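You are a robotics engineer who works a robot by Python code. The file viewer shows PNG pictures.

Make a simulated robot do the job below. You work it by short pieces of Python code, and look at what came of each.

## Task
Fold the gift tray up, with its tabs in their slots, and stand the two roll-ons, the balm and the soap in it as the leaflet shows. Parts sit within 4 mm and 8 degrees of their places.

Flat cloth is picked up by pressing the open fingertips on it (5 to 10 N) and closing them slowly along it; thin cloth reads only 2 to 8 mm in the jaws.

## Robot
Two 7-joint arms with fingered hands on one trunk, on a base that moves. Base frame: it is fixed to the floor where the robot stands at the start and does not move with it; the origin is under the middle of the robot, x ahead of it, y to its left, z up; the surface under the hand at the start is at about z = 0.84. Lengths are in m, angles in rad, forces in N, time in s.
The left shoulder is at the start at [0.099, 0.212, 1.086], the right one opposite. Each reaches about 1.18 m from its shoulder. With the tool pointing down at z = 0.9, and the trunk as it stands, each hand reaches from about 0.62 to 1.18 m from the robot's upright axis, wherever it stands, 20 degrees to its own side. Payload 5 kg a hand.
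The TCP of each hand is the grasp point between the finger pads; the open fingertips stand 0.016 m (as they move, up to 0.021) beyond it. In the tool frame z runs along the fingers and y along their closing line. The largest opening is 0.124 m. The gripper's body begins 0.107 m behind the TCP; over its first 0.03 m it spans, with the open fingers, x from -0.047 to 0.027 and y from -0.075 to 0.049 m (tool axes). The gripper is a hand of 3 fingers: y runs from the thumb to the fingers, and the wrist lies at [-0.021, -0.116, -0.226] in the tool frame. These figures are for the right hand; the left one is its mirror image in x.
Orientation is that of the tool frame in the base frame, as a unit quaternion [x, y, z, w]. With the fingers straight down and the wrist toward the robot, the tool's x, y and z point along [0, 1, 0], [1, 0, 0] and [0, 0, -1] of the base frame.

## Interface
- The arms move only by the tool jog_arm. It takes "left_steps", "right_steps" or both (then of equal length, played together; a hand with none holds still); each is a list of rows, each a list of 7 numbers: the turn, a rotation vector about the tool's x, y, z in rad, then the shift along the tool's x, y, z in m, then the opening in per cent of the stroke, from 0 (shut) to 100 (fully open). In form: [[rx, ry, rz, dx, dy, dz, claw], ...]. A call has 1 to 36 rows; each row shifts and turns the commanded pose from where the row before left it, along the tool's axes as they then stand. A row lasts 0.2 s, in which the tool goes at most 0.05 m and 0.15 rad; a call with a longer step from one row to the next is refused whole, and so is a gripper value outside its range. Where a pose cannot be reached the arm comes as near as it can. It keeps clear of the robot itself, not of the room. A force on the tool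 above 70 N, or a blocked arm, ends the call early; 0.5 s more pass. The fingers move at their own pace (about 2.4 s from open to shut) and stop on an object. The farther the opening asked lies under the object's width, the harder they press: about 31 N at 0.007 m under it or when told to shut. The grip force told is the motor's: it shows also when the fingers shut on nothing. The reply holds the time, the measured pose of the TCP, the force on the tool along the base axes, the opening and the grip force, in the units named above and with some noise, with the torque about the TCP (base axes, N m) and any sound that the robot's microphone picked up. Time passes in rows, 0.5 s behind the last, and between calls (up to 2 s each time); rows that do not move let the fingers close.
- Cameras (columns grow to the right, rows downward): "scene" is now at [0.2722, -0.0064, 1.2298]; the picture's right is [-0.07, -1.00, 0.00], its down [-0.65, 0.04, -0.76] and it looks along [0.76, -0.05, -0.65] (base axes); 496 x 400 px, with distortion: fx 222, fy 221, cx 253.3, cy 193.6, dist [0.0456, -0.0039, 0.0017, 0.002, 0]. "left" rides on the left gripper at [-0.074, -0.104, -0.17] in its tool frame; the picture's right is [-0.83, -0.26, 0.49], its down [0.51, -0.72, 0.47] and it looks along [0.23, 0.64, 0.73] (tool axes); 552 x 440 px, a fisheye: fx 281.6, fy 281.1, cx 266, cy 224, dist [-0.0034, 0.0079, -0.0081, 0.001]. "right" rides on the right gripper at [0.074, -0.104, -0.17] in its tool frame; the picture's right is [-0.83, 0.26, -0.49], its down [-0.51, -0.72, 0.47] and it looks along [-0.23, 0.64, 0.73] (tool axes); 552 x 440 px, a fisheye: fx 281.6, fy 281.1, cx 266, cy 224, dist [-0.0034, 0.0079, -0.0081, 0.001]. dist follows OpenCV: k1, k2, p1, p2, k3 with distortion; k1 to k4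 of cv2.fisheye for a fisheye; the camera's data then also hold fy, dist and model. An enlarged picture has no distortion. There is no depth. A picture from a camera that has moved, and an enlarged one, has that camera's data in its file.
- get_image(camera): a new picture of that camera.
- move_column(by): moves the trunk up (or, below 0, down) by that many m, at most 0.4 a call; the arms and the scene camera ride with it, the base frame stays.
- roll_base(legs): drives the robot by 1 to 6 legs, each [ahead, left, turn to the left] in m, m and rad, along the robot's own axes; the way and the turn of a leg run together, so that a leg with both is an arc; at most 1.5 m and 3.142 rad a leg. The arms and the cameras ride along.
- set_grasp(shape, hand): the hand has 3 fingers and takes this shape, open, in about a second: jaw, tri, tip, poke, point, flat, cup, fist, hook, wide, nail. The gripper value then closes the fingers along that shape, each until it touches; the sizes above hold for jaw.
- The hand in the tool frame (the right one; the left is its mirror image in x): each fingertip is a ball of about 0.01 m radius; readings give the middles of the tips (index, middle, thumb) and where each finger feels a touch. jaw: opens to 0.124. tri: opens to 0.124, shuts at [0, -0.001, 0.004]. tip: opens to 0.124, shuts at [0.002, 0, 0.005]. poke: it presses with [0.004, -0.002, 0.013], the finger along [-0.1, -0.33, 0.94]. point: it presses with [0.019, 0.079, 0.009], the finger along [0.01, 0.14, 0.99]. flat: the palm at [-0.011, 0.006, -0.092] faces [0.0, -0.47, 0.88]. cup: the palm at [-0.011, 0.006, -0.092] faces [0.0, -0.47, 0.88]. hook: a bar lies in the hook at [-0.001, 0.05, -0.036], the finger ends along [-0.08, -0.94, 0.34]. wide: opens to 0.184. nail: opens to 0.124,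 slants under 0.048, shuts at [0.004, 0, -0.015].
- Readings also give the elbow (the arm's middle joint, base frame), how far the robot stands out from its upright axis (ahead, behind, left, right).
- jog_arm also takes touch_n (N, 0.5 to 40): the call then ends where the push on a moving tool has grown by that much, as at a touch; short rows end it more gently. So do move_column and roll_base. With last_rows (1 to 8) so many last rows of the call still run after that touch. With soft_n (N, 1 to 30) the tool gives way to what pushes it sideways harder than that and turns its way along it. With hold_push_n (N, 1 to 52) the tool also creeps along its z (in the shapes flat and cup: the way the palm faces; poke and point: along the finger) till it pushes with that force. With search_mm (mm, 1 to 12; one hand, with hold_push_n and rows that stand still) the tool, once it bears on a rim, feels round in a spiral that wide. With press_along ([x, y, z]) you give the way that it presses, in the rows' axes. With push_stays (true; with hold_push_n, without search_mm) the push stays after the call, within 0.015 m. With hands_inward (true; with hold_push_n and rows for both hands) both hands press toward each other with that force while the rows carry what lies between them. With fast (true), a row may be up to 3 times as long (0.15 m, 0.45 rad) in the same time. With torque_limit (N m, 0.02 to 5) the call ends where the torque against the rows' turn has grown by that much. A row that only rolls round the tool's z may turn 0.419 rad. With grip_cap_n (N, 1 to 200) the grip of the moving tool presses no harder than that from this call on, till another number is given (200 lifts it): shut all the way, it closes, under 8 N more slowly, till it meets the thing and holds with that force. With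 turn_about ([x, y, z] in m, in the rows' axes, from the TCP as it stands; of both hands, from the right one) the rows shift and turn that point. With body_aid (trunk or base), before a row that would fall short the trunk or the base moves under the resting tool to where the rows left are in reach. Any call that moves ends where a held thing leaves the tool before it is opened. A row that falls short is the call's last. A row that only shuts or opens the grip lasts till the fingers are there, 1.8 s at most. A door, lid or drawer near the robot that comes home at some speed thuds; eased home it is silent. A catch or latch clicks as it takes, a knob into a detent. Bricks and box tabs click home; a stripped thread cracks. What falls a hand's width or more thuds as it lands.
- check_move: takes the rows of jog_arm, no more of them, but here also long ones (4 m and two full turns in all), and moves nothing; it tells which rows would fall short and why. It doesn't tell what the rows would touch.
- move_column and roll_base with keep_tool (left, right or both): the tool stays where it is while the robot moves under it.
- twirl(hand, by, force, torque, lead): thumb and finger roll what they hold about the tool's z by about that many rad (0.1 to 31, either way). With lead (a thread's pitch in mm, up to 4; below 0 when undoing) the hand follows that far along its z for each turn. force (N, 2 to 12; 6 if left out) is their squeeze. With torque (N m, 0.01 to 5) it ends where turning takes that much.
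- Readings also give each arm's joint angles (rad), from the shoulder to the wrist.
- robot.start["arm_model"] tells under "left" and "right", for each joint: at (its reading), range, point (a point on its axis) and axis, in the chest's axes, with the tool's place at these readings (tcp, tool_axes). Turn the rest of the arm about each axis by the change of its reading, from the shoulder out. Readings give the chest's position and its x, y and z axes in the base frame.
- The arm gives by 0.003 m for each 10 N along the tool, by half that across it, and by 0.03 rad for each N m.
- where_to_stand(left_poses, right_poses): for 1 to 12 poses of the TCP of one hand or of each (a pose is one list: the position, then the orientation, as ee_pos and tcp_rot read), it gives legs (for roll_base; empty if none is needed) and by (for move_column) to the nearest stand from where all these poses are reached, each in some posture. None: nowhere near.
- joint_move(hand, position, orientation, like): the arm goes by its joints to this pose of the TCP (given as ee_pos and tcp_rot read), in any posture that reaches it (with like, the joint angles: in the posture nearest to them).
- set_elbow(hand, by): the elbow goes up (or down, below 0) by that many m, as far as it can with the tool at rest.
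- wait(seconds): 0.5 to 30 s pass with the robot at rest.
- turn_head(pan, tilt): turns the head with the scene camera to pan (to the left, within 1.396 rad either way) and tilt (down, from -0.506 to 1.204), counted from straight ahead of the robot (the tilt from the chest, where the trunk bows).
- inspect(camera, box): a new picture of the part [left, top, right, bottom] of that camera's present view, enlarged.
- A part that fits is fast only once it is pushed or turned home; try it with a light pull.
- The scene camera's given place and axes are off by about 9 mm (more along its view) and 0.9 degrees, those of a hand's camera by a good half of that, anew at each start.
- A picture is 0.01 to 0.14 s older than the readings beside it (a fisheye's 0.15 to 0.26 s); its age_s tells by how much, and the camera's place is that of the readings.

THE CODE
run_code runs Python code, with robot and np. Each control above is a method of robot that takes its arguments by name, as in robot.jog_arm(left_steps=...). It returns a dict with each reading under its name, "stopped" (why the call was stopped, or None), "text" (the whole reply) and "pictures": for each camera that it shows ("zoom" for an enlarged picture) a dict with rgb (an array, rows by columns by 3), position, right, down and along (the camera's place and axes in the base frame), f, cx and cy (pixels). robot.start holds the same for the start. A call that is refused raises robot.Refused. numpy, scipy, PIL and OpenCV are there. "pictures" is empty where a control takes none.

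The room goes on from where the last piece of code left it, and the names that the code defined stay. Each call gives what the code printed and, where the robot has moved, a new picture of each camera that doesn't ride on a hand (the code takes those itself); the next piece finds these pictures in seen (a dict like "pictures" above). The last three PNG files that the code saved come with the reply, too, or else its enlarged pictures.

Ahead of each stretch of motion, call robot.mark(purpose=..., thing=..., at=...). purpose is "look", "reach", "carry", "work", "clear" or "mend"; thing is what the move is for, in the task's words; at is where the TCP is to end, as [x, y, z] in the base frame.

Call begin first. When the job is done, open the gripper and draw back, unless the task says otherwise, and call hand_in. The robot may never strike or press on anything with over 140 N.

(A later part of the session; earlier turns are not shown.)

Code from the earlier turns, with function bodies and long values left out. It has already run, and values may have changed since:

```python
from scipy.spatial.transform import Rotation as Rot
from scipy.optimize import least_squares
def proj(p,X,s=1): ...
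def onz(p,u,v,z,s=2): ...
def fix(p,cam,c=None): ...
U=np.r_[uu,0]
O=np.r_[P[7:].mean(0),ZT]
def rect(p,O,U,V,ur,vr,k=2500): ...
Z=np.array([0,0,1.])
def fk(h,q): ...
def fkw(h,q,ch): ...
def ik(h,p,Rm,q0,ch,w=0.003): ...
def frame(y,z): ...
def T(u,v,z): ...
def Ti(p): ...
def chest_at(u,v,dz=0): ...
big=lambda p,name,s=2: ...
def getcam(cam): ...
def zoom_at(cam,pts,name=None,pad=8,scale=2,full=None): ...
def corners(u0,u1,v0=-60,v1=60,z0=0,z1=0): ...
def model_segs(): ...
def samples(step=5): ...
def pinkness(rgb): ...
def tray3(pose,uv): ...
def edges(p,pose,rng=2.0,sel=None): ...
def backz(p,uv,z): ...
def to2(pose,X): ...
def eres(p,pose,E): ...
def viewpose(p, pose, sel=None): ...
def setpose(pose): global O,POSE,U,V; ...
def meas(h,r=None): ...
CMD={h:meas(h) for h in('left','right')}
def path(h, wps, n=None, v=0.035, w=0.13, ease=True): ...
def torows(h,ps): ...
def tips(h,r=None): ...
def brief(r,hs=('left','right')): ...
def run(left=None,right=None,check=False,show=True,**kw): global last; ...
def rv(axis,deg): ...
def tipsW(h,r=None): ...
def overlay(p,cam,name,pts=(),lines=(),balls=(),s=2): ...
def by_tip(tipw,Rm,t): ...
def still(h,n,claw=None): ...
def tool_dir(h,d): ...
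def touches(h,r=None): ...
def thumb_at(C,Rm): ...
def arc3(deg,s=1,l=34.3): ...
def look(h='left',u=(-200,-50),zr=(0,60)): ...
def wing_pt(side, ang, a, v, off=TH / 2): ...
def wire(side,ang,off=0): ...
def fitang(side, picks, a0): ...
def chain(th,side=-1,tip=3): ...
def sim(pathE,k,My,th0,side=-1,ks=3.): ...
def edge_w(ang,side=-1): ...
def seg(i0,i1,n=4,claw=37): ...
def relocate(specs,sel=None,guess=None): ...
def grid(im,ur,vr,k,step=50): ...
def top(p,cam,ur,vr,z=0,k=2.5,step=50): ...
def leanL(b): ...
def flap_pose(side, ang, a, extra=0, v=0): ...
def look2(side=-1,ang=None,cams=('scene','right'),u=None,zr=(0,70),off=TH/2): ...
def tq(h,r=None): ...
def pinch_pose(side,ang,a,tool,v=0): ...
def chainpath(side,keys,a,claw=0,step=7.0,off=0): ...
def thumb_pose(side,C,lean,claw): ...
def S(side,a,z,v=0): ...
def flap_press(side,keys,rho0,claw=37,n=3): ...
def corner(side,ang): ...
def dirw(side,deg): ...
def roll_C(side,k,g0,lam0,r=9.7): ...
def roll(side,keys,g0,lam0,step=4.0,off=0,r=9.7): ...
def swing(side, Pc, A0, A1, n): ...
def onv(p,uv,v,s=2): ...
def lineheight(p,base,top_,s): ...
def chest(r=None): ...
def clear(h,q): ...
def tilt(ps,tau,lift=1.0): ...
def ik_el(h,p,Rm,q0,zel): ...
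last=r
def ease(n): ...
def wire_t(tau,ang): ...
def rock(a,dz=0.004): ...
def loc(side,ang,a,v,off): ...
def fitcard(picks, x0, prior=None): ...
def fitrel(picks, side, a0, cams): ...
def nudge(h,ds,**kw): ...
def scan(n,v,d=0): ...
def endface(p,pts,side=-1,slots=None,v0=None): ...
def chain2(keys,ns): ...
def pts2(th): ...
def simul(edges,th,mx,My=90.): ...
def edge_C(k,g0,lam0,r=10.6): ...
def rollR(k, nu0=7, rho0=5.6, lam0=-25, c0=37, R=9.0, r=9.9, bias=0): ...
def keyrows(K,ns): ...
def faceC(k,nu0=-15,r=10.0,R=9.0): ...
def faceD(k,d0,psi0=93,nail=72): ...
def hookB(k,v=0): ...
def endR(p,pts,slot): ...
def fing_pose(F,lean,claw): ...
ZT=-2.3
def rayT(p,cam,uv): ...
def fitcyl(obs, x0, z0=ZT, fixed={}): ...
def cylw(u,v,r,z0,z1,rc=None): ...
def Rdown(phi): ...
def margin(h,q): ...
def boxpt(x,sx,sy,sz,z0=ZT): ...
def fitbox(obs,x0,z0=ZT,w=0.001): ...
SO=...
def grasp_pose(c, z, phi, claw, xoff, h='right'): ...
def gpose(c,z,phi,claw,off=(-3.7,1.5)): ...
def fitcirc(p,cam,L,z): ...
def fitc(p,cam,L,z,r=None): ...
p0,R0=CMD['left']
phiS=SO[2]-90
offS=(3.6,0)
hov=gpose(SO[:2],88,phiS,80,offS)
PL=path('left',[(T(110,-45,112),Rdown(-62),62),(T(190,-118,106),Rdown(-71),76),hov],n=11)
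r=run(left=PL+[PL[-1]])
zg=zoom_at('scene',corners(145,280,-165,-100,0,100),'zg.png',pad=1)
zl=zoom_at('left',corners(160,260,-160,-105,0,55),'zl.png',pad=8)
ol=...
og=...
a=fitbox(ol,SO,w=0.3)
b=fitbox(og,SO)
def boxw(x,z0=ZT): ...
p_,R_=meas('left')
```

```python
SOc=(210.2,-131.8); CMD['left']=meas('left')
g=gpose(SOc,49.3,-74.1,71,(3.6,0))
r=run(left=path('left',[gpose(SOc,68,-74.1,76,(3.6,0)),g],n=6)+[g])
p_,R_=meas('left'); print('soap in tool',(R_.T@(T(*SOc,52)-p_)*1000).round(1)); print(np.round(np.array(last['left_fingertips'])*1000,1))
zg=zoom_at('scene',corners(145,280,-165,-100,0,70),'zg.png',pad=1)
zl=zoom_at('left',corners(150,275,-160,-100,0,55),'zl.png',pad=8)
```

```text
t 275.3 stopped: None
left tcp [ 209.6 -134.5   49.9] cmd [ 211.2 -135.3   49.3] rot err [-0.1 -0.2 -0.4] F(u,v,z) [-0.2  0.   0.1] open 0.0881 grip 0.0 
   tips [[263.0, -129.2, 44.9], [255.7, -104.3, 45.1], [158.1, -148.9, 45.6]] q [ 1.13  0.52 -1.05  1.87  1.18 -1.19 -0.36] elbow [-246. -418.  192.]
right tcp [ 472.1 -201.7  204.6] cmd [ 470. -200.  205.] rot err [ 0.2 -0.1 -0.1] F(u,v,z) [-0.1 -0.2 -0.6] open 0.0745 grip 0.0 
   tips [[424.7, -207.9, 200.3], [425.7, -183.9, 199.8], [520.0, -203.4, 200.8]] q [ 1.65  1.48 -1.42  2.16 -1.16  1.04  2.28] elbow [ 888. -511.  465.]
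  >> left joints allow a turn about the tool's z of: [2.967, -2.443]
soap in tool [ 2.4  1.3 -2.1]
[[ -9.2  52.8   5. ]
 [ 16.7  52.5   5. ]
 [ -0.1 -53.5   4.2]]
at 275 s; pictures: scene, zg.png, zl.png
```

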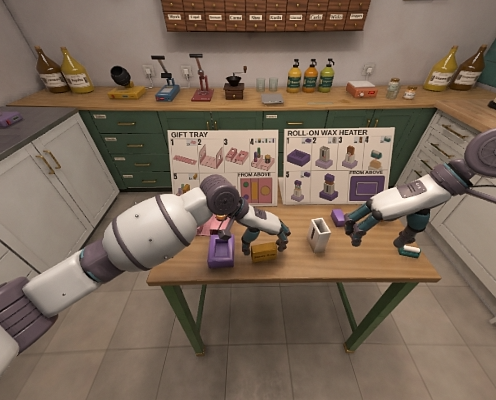

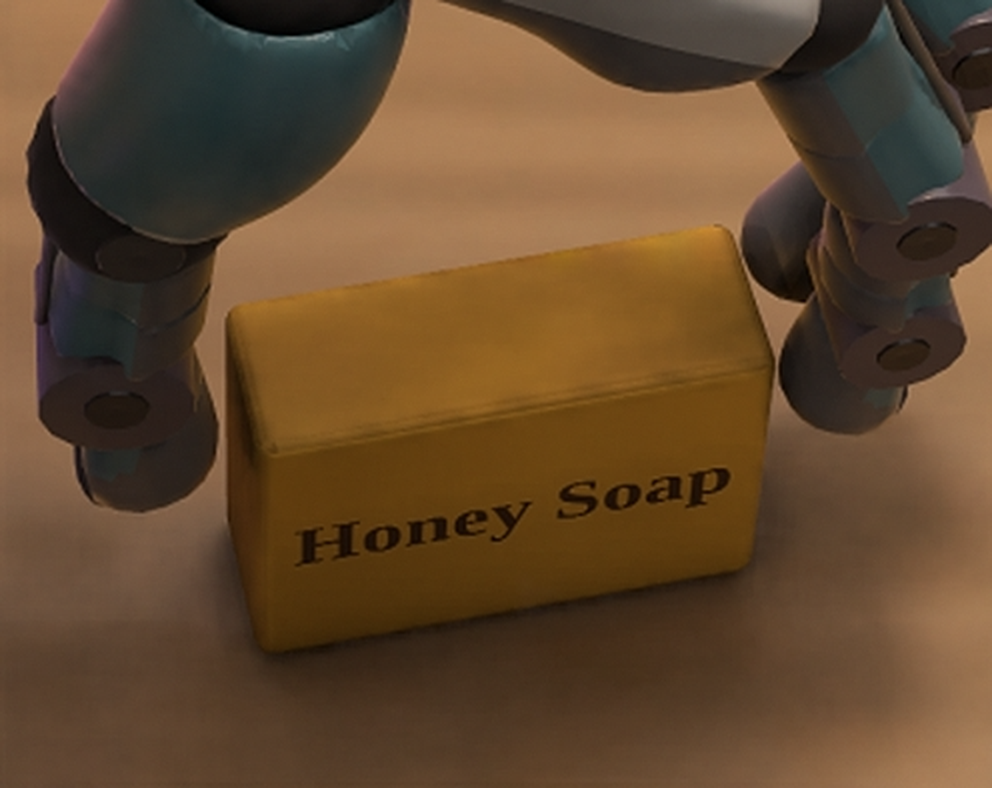

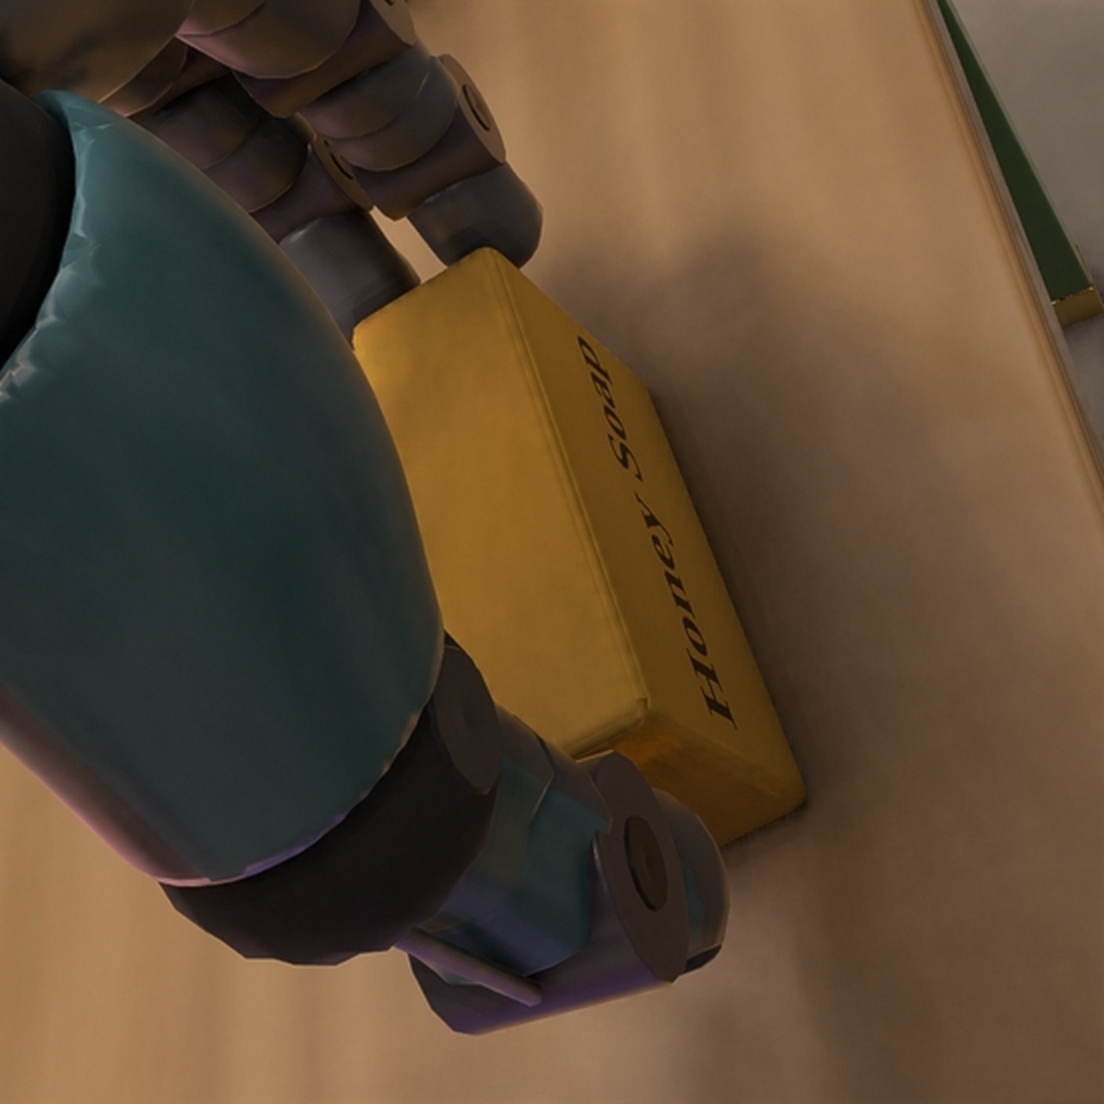

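```python
ol=[(zl,'left',s,uv) for s,uv in (((1,1,1),(349,328)),((1,-1,1),(492,243)),((-1,-1,1),(652,720)),((-1,-1,0),(812,800)),((1,-1,0),(648,390)))]
a=fitbox(ol,SO,w=0.3)
p_,R_=meas('left'); pc=np.array(zl['position'])-R_@np.array([-0.074,-0.104,-0.17]); print('tcp by cam',Ti(pc).round(1),'by reading',Ti(p_).round(1))
for sx in (-1,1): print('end',sx,(R_.T@(boxpt(a,sx,0,0.87)-pc)*1000).round(1),(R_.T@(boxpt(b,sx,0,0.87)-p_)*1000).round(1))
overlay(zl,'left','zl.png',lines=boxw(a),balls=[x+pc-p_ for x in tipsW('left')]); overlay(zg,'scene','zg.png',lines=boxw(b),balls=tipsW('left'))
```

```text
box [ 209.3 -132.8   15.2   77.    26.5   54.4] res [ 2.  2. -1.  1. -2. -3.  1.  4.  0. -4.]
tcp by cam [ 209.6 -133.9   49. ] by reading [ 209.6 -134.5   49.9]
end -1 [  1.2 -38.5   3.9] [  0.9 -38.    4.6]
end 1 [ 0.9 38.5  4. ] [ 1.9 40.8  4.8]
at 275 s; pictures: zl.png, zg.png
```

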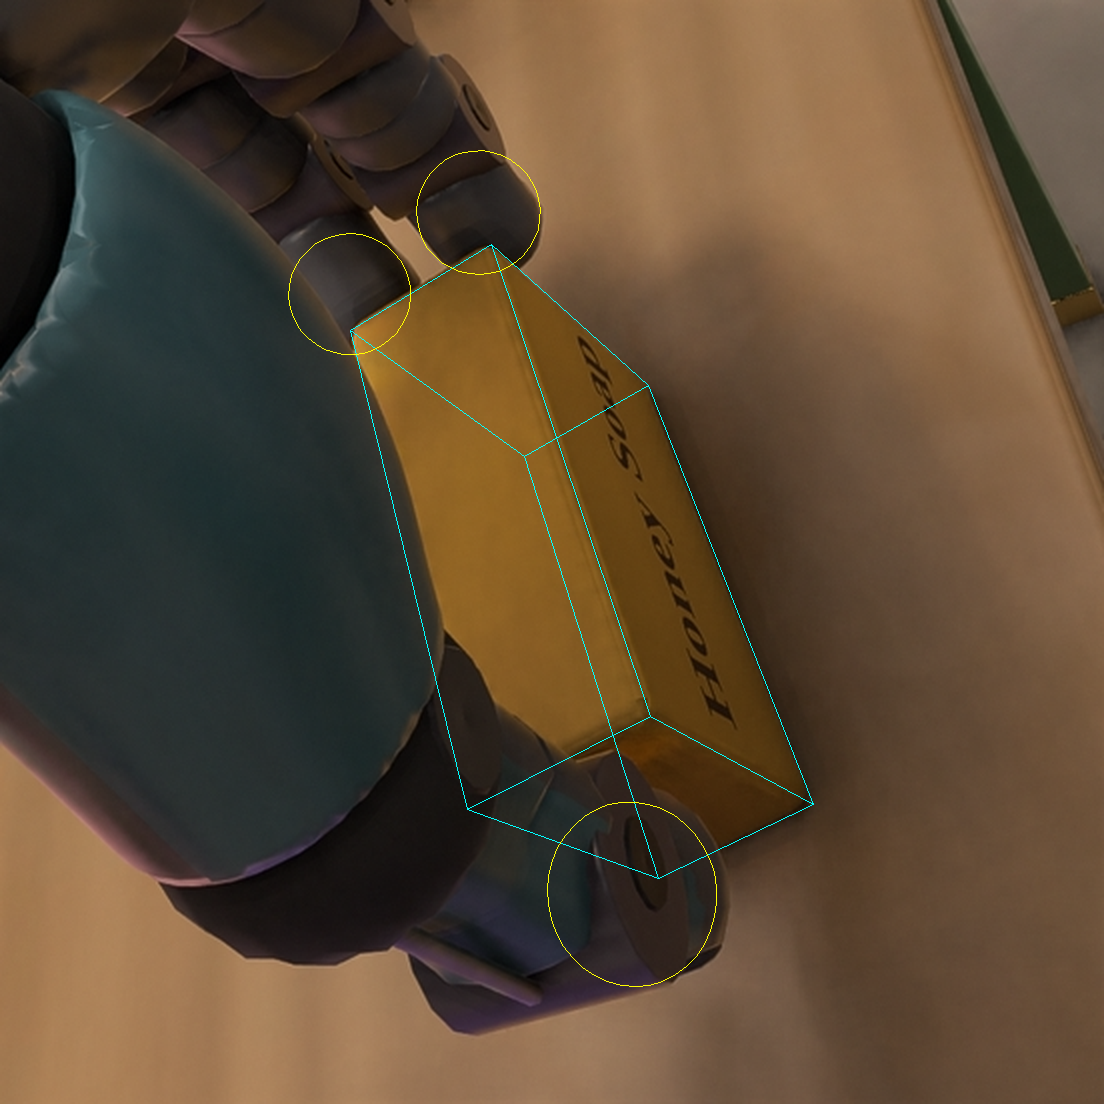

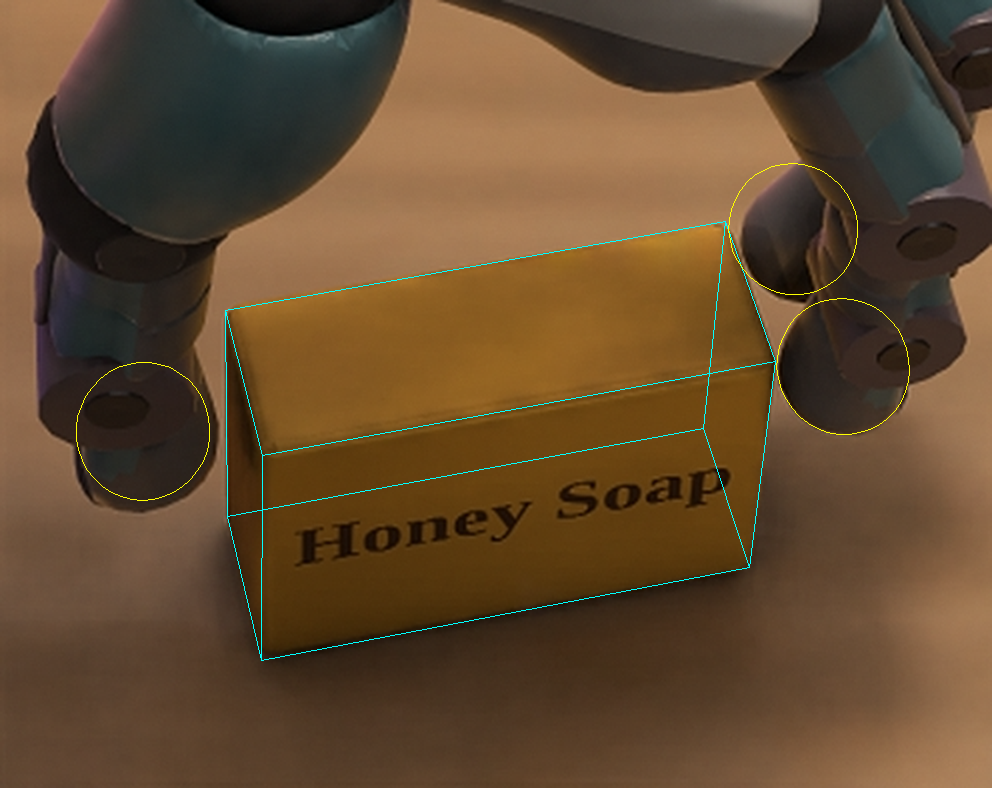

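```python
p0,R0=CMD['left']; p1=p0+R0@np.array([-1.9,0.8,0.3])/1000
r=run(left=[(p1,R0,70),(p1,R0,67),(p1,R0,0),(p1,R0,0),(p1,R0,0),(p1,R0,0)],grip_cap_n=14)
print(np.round(np.array(last['left_fingertips'])*1000,1))
zg=zoom_at('scene',corners(145,280,-165,-100,0,70),'zg.png',pad=1)
zl=zoom_at('left',corners(150,275,-160,-100,0,55),'zl.png',pad=8)
```

```text
t 277.2 stopped: None
left tcp [ 212.8 -134.3   47.1] cmd [ 212.5 -136.9   49. ] rot err [-0.1 -0.2 -0.4] F(u,v,z) [ 0.4 -0.9 -0.2] open 0.0743 grip 13.9 
   tips [[259.0, -131.5, 41.9], [252.3, -105.9, 42.0], [163.7, -148.3, 43.2]] q [ 1.13  0.52 -1.05  1.87  1.18 -1.19 -0.36] elbow [-245. -418.  192.]
right tcp [ 472.  -201.7  204.5] cmd [ 470. -200.  205.] rot err [ 0.2 -0.1 -0.1] F(u,v,z) [-0.2 -0.4  0.9] open 0.0745 grip 0.0 
   tips [[424.7, -207.8, 200.2], [425.6, -183.8, 199.7], [520.0, -203.3, 200.7]] q [ 1.65  1.48 -1.42  2.16 -1.16  1.04  2.28] elbow [ 888. -511.  465.]
  >> left_mean force: [0.08, -0.16, -0.04]
  >> left_touch: [[-0.0085, 0.0383, 0.005], [0.016, 0.0374, 0.0044], [0.0004, -0.042, 0.0045]]
  >> right_mean force: [0.02, 0.06, -0.1]
  >> left joints allow a turn about the tool's z of: [2.967, -2.443]
[[ -9.7  45.2   5.2]
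 [ 16.8  45.6   5.2]
 [ -0.4 -51.1   3.8]]
at 277 s; pictures: scene, zg.png, zl.png
```

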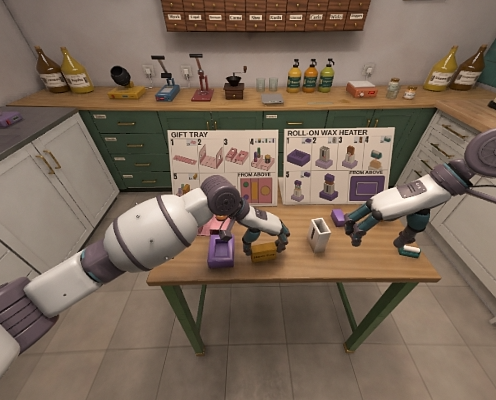

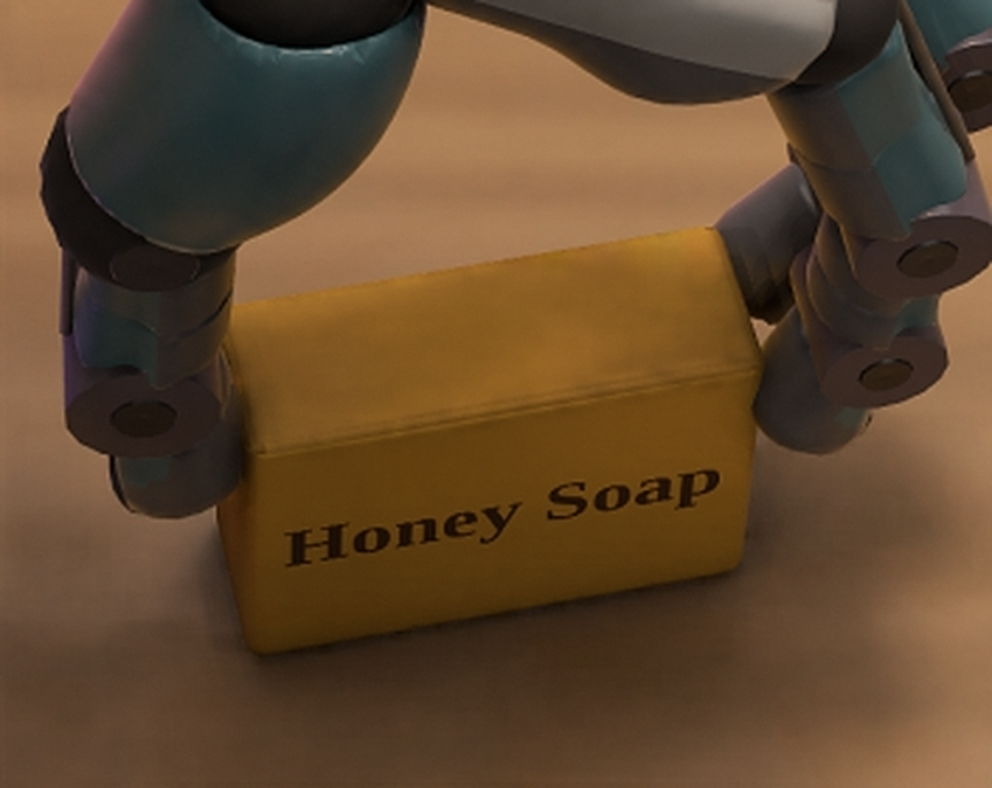

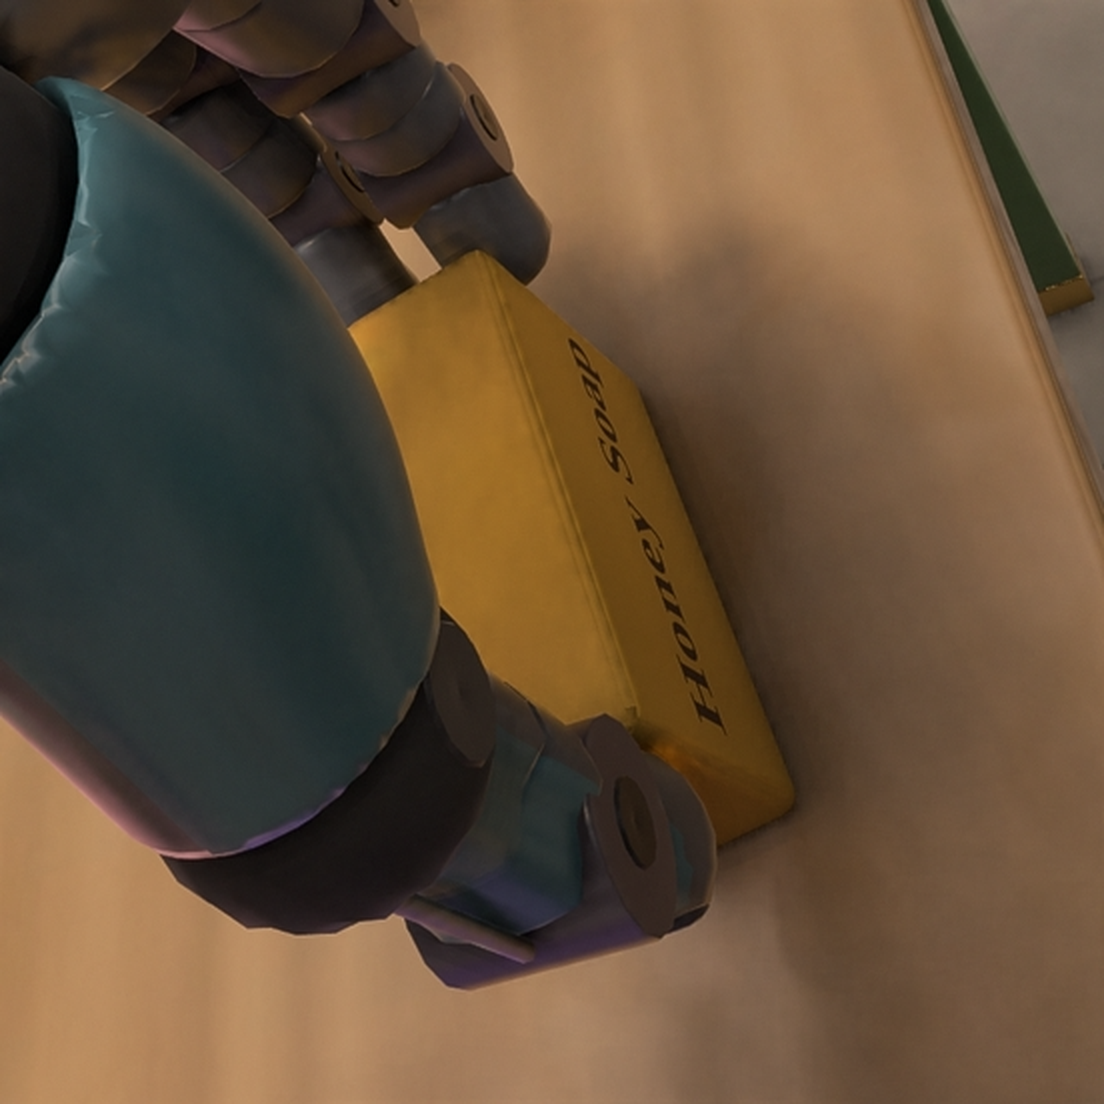

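```python
CMD['left']=meas('left'); p0,R0=CMD['left']; offS=(3.6,-2.1); CH=(1.1,-0.2); LS=50.5
hov=gpose(CH,LS+44,0,0,offS)
wp=[(p0+Z*0.022,R0,0),(T(175,-118,110),Rdown(-62),0),(T(80,-62,130),Rdown(-24),0),(T(16,-10,118),Rdown(-3),0),hov]
PL=path('left',wp,n=21); print([Ti(p[0]).round().tolist() for p in PL])
run(left=PL,check=True)
robot.mark(purpose='carry',thing='soap',at=list(map(float,gpose(CH,LS,0,0,offS)[0])))
r=run(left=PL+[PL[-1]])
print(np.round(np.array(last['left_fingertips'])*1000,1))
zg=zoom_at('scene',corners(-45,45,-62,62,0,100),'zg.png',pad=1)
zl=zoom_at('left',corners(-35,35,-62,62,0,100),'zl.png',pad=4)
```

```text
[[213.0, -134.0, 60.0], [212.0, -134.0, 73.0], [206.0, -131.0, 86.0], [192.0, -126.0, 100.0], [177.0, -119.0, 109.0], [166.0, -113.0, 113.0], [154.0, -107.0, 117.0], [143.0, -102.0, 121.0], [132.0, -95.0, 124.0], [121.0, -89.0, 126.0], [110.0, -82.0, 128.0], [98.0, -75.0, 129.0], [86.0, -66.0, 130.0], [74.0, -58.0, 130.0], [60.0, -47.0, 129.0], [46.0, -36.0, 127.0], [33.0, -26.0, 124.0], [23.0, -16.0, 121.0], [15.0, -9.0, 117.0], [9.0, -3.0, 107.0], [5.0, 2.0, 95.0]]
21 rows: every row is in reach
left fingertips at the last pose, as now bent (base frame): [[0.85, 0.189, 0.933], [0.861, 0.212, 0.933], [0.768, 0.239, 0.934]]
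t 281.9 stopped: None
left tcp [ 2.   1.5 92.9] cmd [ 4.7  1.9 94.5] rot err [-0.1  0.4 -0. ] F(u,v,z) [ 0.1 -0.2 -1.7] open 0.0739 grip 14.0 
   tips [[11.8, 46.6, 87.5], [-14.7, 47.1, 87.3], [2.4, -49.6, 89.4]] q [ 1.11  0.63 -0.85  1.84  0.58 -1.39  0.72] elbow [-288. -449.  205.]
right tcp [ 472.  -201.5  204.5] cmd [ 470. -200.  205.] rot err [ 0.2 -0.1 -0.1] F(u,v,z) [-0.3 -0.   0.1] open 0.0745 grip 0.1 
   tips [[424.6, -207.7, 200.2], [425.6, -183.6, 199.7], [519.9, -203.1, 200.7]] q [ 1.65  1.48 -1.42  2.16 -1.17  1.04  2.28] elbow [ 888. -511.  465.]
  >> left_touch: [[-0.0082, 0.0383, 0.0048], [0.0161, 0.0385, 0.0042], [-0.0004, -0.0426, 0.0039]]
  >> left joints allow a turn about the tool's z of: [3.665, -1.047]
[[ -9.7  45.2   5.2]
 [ 16.8  45.6   5.2]
 [ -0.4 -51.1   3.8]]
at 282 s; pictures: scene, zg.png, zl.png
```

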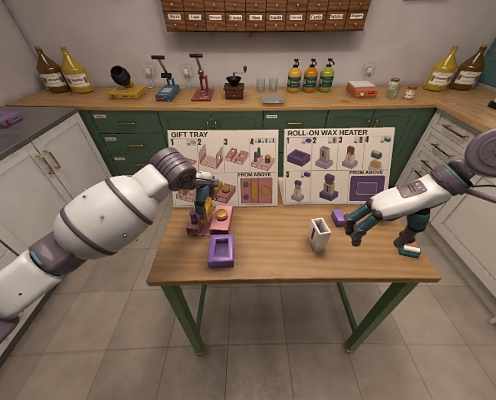

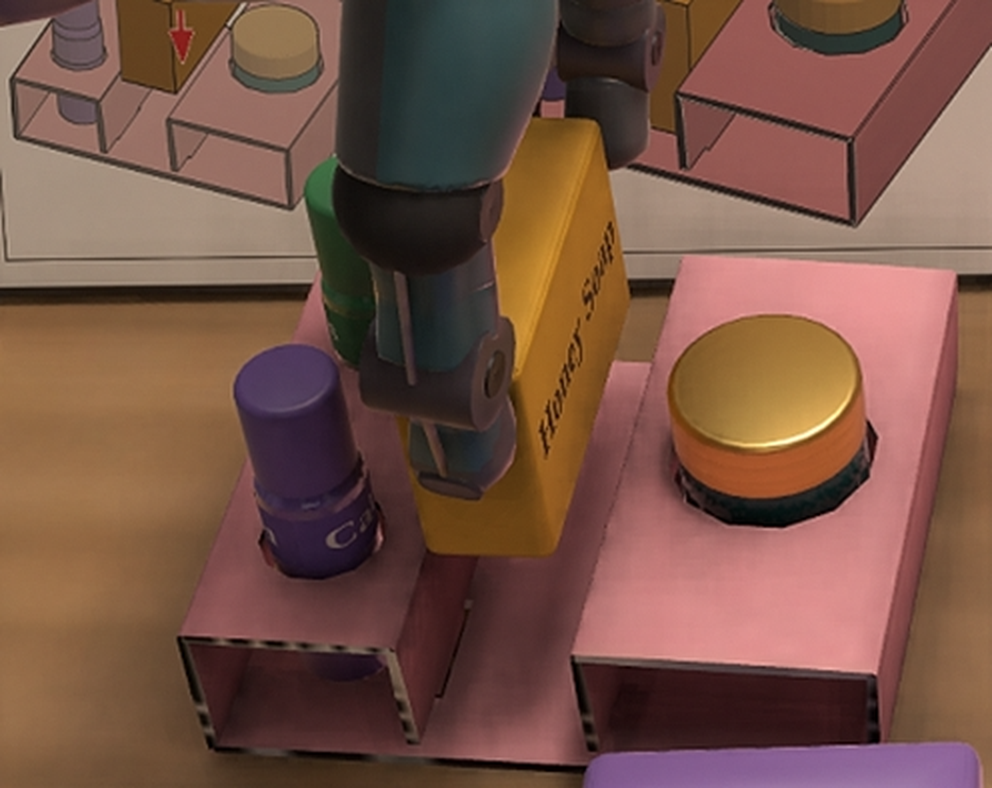

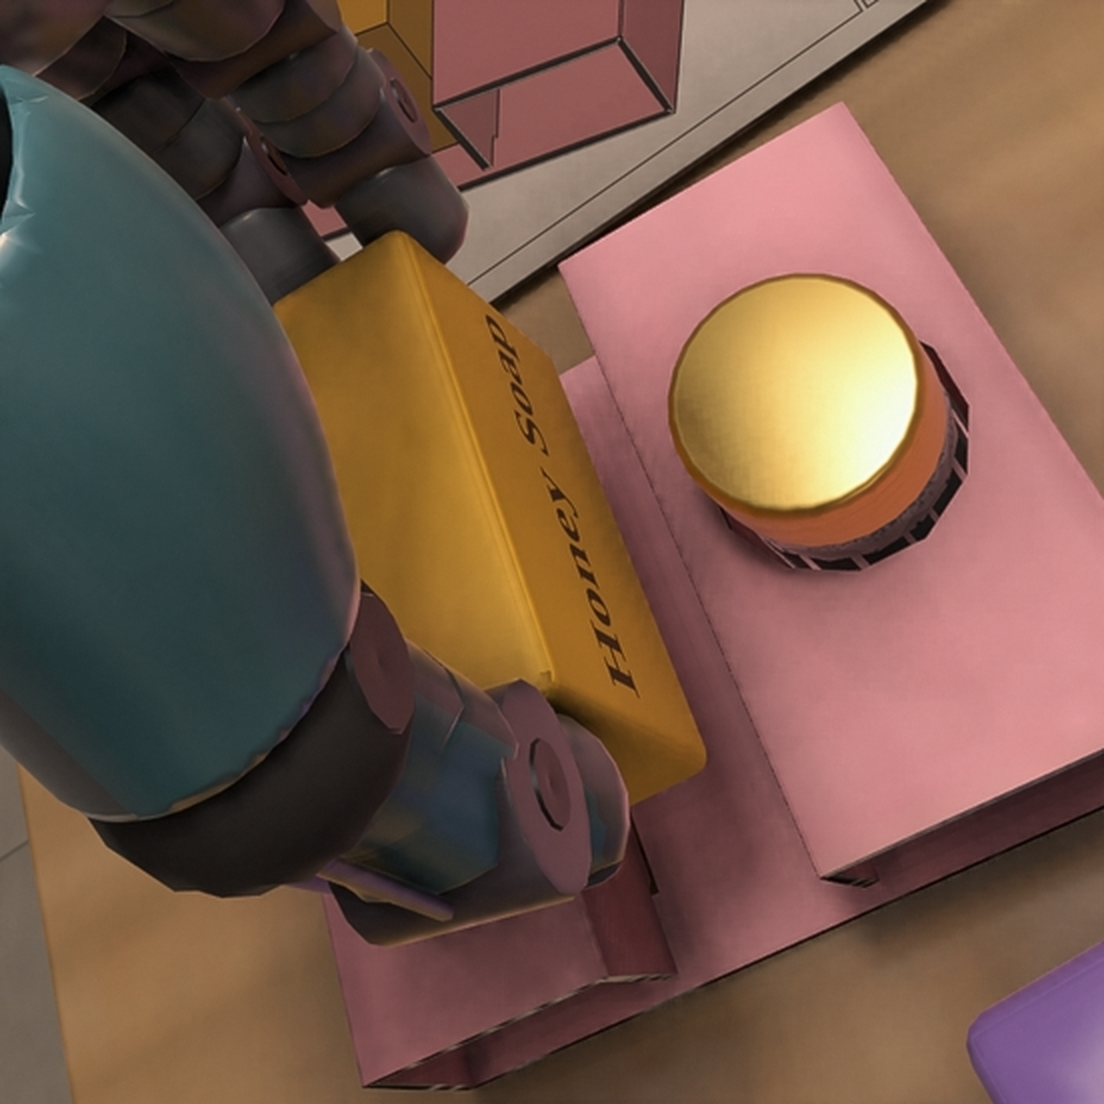

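```python
def onT(p,cam,uv,z): return Ti(onz(fix(p,cam),*uv,O[2]+z/1000))[:2]
print('scene R tube',[onT(zg,'scene',uv,35.5).round(1).tolist() for uv in ((682,256),(957,270),(571,656),(878,675))],'L tube',[onT(zg,'scene',uv,35.3).round(1).tolist() for uv in ((178,637),(396,649))])
print('left  R tube',[onT(zl,'left',uv,35.5).round(1).tolist() for uv in ((558,264),(843,101),(820,876))],'L tube',[onT(zl,'left',uv,35.3).round(1).tolist() for uv in ((364,1085),(609,975))])
DIM=np.array([78.3,26.3,54.6])
def spt(x,s): 
    Rm=Rot.from_rotvec(np.radians(x[3:6])).as_matrix(); P=np.array(x[:3])+Rm@np.array([-s[1]*DIM[1]/2,s[0]*DIM[0]/2,s[2]*DIM[2]]); return T(*P)
def fitsoap(obs,x0,w=(0.001,0.001,0.001,0.3,0.3,0.01)):
    f=lambda x:np.concatenate([proj(fix(p,c),spt(x,s),2)[0]-np.array(uv) for p,c,s,uv in obs]+[(x-x0)*np.array(w)])
    s=least_squares(f,np.array(x0,float)); print('soap foot centre, tilt',s.x.round(1),'res',s.fun[:-6].round(0)); return s.x
og=[(zg,'scene',s,uv) for s,uv in (((1,-1,1),(599,120)),((1,-1,0),(631,292)),((-1,-1,0),(553,557)),((-1,1,0),(427,553)),((-1,-1,1),(513,378)))]
ol=[(zl,'left',s,uv) for s,uv in (((1,-1,1),(404,227)),((1,-1,0),(548,356)),((-1,-1,0),(711,768)),((-1,-1,1),(553,692)))]
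x0=np.array([0,0,43,0,0,0.])
a=fitsoap(og,x0,(0,0,5,1,1,0)); b=fitsoap(ol,x0,(0,0,5,1,1,0)); c=fitsoap(og+ol,x0)
```

```text
scene R tube [[19.2, 59.4], [83.3, 59.5], [19.7, -60.0], [83.9, -60.3]] L tube [[-62.9, -60.8], [-16.9, -60.6]]
left  R tube [[18.1, 59.3], [81.1, 58.7], [18.5, -59.9]] L tube [[-63.3, -60.2], [-17.9, -60.3]]
soap foot centre, tilt [-0.7 -0.9 42.9  0.7 -0.5 -0.4] res [-0. -4. -0.  2. -1.  2.  1. -1.  0.  1.]
soap foot centre, tilt [-2.  -2.5 42.8 -0.1 -0.3 -0.5] res [-3. -2.  2.  1. -2.  1.  2.  0.]
soap foot centre, tilt [-0.9 -2.9 44.2  0.1 -0.6 -0.4] res [-3. -3. -3.  6. -5.  4. -3.  1. -4.  0. -4. -6.  4. -3.  3. -2.  4. -1.]
at 282 s; pictures: none, as the robot has not moved
```

```python
r=nudge('left',[(1.0,0.9,-2),(1.6,1.5,-5)]+[(1.6,1.5,-d) for d in (10,15,20,25,30,35,39,41.5,43,44.5,46)],touch_n=3.5)
zg=zoom_at('scene',corners(-45,45,-62,62,0,70),'zg.png',pad=1)
zl=zoom_at('left',corners(-35,35,-62,62,0,60),'zl.png',pad=4)
```

```text
t 285.2 stopped: stopped in row 13 (left hand): the force on the tool changed by as much as was asked; the commanded pose now lies on the row's line, as far along as the tool got
left tcp [ 3.8  2.2 50.5] cmd [ 3.8  2.2 50.5] rot err [0. 0. 0.] F(u,v,z) [0.  0.4 1.1] open 0.0738 grip 14.5 
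   tips [[12.5, 46.4, 45.9], [-12.0, 47.1, 46.1], [3.3, -48.2, 46.3]] q [ 1.06  0.62 -0.86  1.8   0.53 -1.32  0.72] elbow [-286. -463.  190.]
right tcp [ 472.  -201.8  204.4] cmd [ 470. -200.  205.] rot err [ 0.2 -0.1 -0.1] F(u,v,z) [-0.3  0.3  0.5] open 0.0745 grip 0.1 
   tips [[424.6, -208.0, 200.1], [425.6, -183.9, 199.6], [520.0, -203.4, 200.6]] q [ 1.65  1.48 -1.42  2.16 -1.16  1.04  2.28] elbow [ 888. -511.  465.]
  >> left_touch: [[-0.0093, 0.0377, 0.0062], [0.0158, 0.0368, 0.0039], [-0.0001, -0.0435, 0.0039]]
  >> left joints allow a turn about the tool's z of: [3.665, -1.047]
  >> stopped in row 13 (left hand): the force on the tool changed by as much as was asked; the commanded pose now lies on the row's line, as far along as the tool got
at 285 s; pictures: scene, zg.png, zl.png
```

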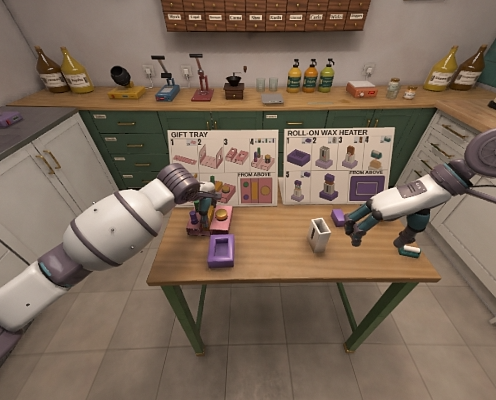

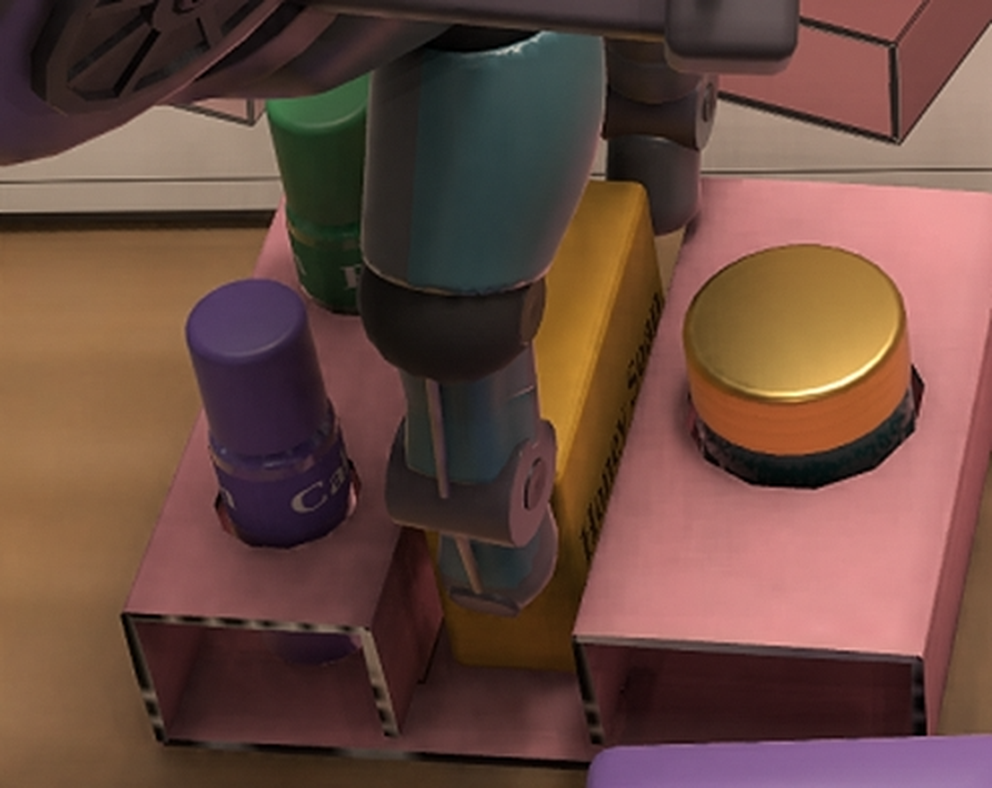

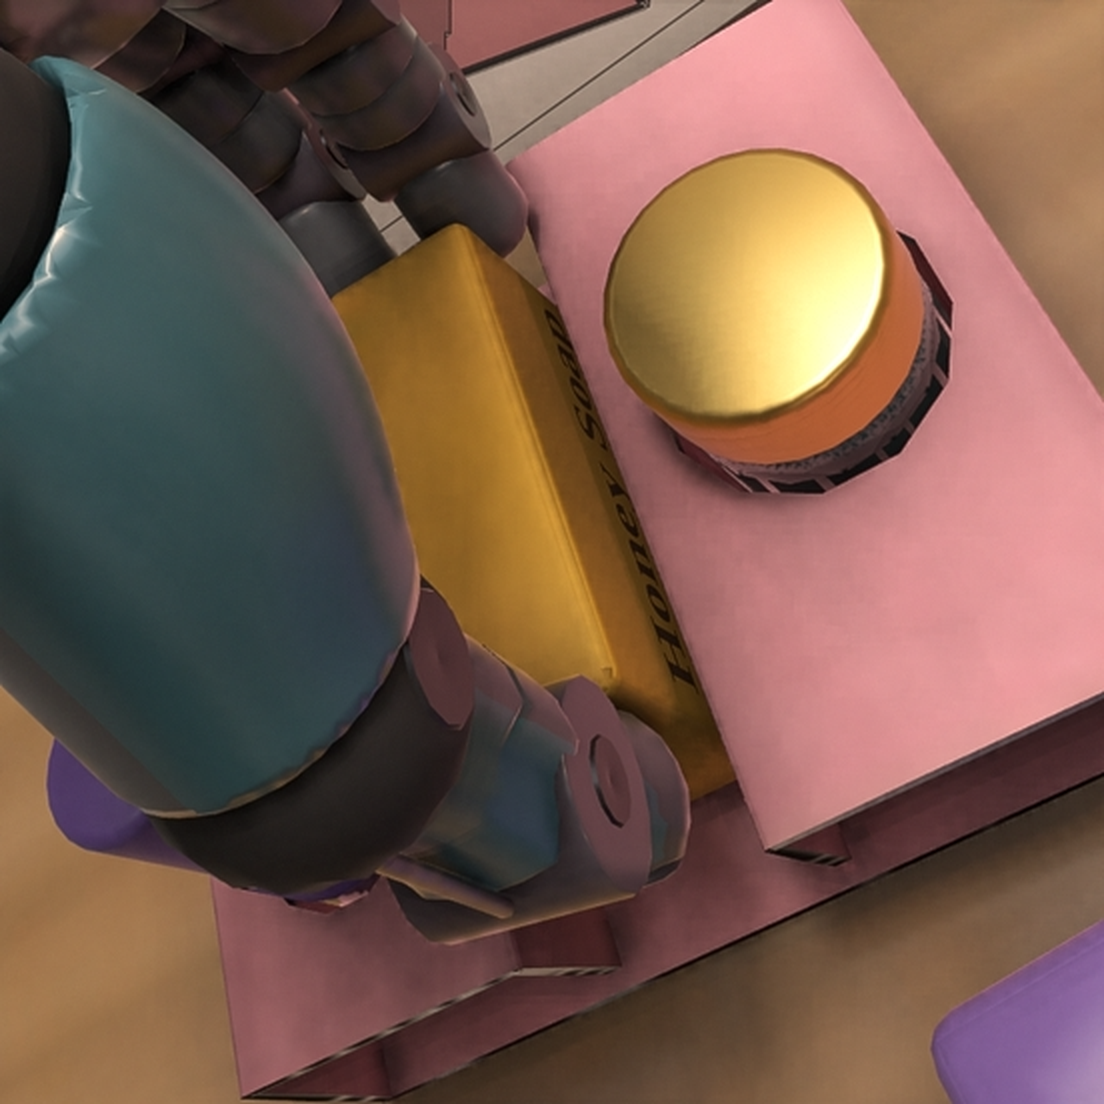

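```python
print('scene R tube',[onT(zg,'scene',uv,35.5).round(1).tolist() for uv in ((703,180),(574,636),(923,654))],'L tube',[onT(zg,'scene',uv,35.3).round(1).tolist() for uv in ((122,613),(371,627))])
print('scene soap foot near-left',onT(zg,'scene',(455,663),0).round(1),'foot near edge',onT(zg,'scene',(560,669),0).round(1),'base near edge',onT(zg,'scene',(480,750),0).round(1),'slot end',onT(zg,'scene',(426,683),0).round(1),'top far-right',onT(zg,'scene',(644,182),54.6).round(1))
print('left  R tube',[onT(zl,'left',uv,35.5).round(1).tolist() for uv in ((507,162),(765,848))],'L tube',[onT(zl,'left',uv,35.3).round(1).tolist() for uv in ((241,1098),(521,968))])
print('left soap top far-right',onT(zl,'left',(462,220),54.6).round(1),'near-right',onT(zl,'left',(617,689),54.6).round(1),'foot near edge',onT(zl,'left',(715,790),0).round(1),'base edge',onT(zl,'left',(780,921),0).round(1))
```

```text
scene R tube [[20.1, 59.0], [20.1, -59.9], [83.6, -59.4]] L tube [[-63.0, -60.4], [-17.1, -60.3]]
scene soap foot near-left [-12. -39.] foot near edge [  8.2 -39. ] base near edge [ -2.4 -59.2] slot end [-16.3 -44.2] top far-right [14.6 38.1]
left  R tube [[20.1, 59.5], [20.1, -59.7]] L tube [[-62.0, -60.4], [-16.4, -60.4]]
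left soap top far-right [15.5 37. ] near-right [ 15.1 -40.9] foot near edge [  5.4 -40.3] base edge [  7.9 -60.3]
at 285 s; pictures: none, as the robot has not moved
```

```python
CMD['left']=meas('left'); p0,R0=CMD['left']
end=(T(-150,-200,205),Rdown(-25),80)
robot.mark(purpose='clear',thing='soap',at=list(map(float,end[0])))
CL=CMD['left']
r=run(left=[(p0+Z*0.0004,R0,73),(p0+Z*0.006,R0,76),(p0+Z*0.018,R0,78),(p0+Z*0.038,R0,80),(p0+Z*0.06,R0,80)],show=False); print(r['stopped'],[l for l in r['text'].split('\n') if 'heard' in l])
r=run(left=path('left',[(T(-15,-30,145),Rdown(-3),80),(T(-85,-120,190),Rdown(-14),80),end],n=11))
zd=zoom_at('scene',corners(-70,95,-62,62,0,85),'zd.png',pad=2)
zl=zoom_at('left',corners(-70,95,-62,62,0,85),'zl.png',pad=4)
ps_=getcam('scene'); za=robot.inspect(camera='scene',box=[140,170,450,300])['pictures']['zoom']; big(za,'za.png',2)
```

```text
None []
t 290.2 stopped: None
left tcp [-148.7 -201.2  203.5] cmd [-150. -200.  205.] rot err [ 0.1 -0.3  0.1] F(u,v,z) [-0.3  0.1 -0.4] open 0.0985 grip 0.1 
   tips [[-115.9, -151.3, 198.9], [-138.2, -141.0, 198.5], [-174.2, -256.6, 199.9]] q [ 0.87  1.27 -0.53  2.23  1.23 -1.13  0.24] elbow [-452. -663.  358.]
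right tcp [ 472.  -202.1  204.5] cmd [ 470. -200.  205.] rot err [ 0.2 -0.1 -0.1] F(u,v,z) [0.2 0.2 0.5] open 0.0745 grip 0.1 
   tips [[424.7, -208.3, 200.2], [425.6, -184.2, 199.7], [520.0, -203.7, 200.7]] q [ 1.65  1.48 -1.42  2.16 -1.16  1.04  2.28] elbow [ 888. -511.  465.]
  >> left joints allow a turn about the tool's z of: [3.491, -2.443]
at 290 s; pictures: scene, zd.png, zl.png, za.png
```

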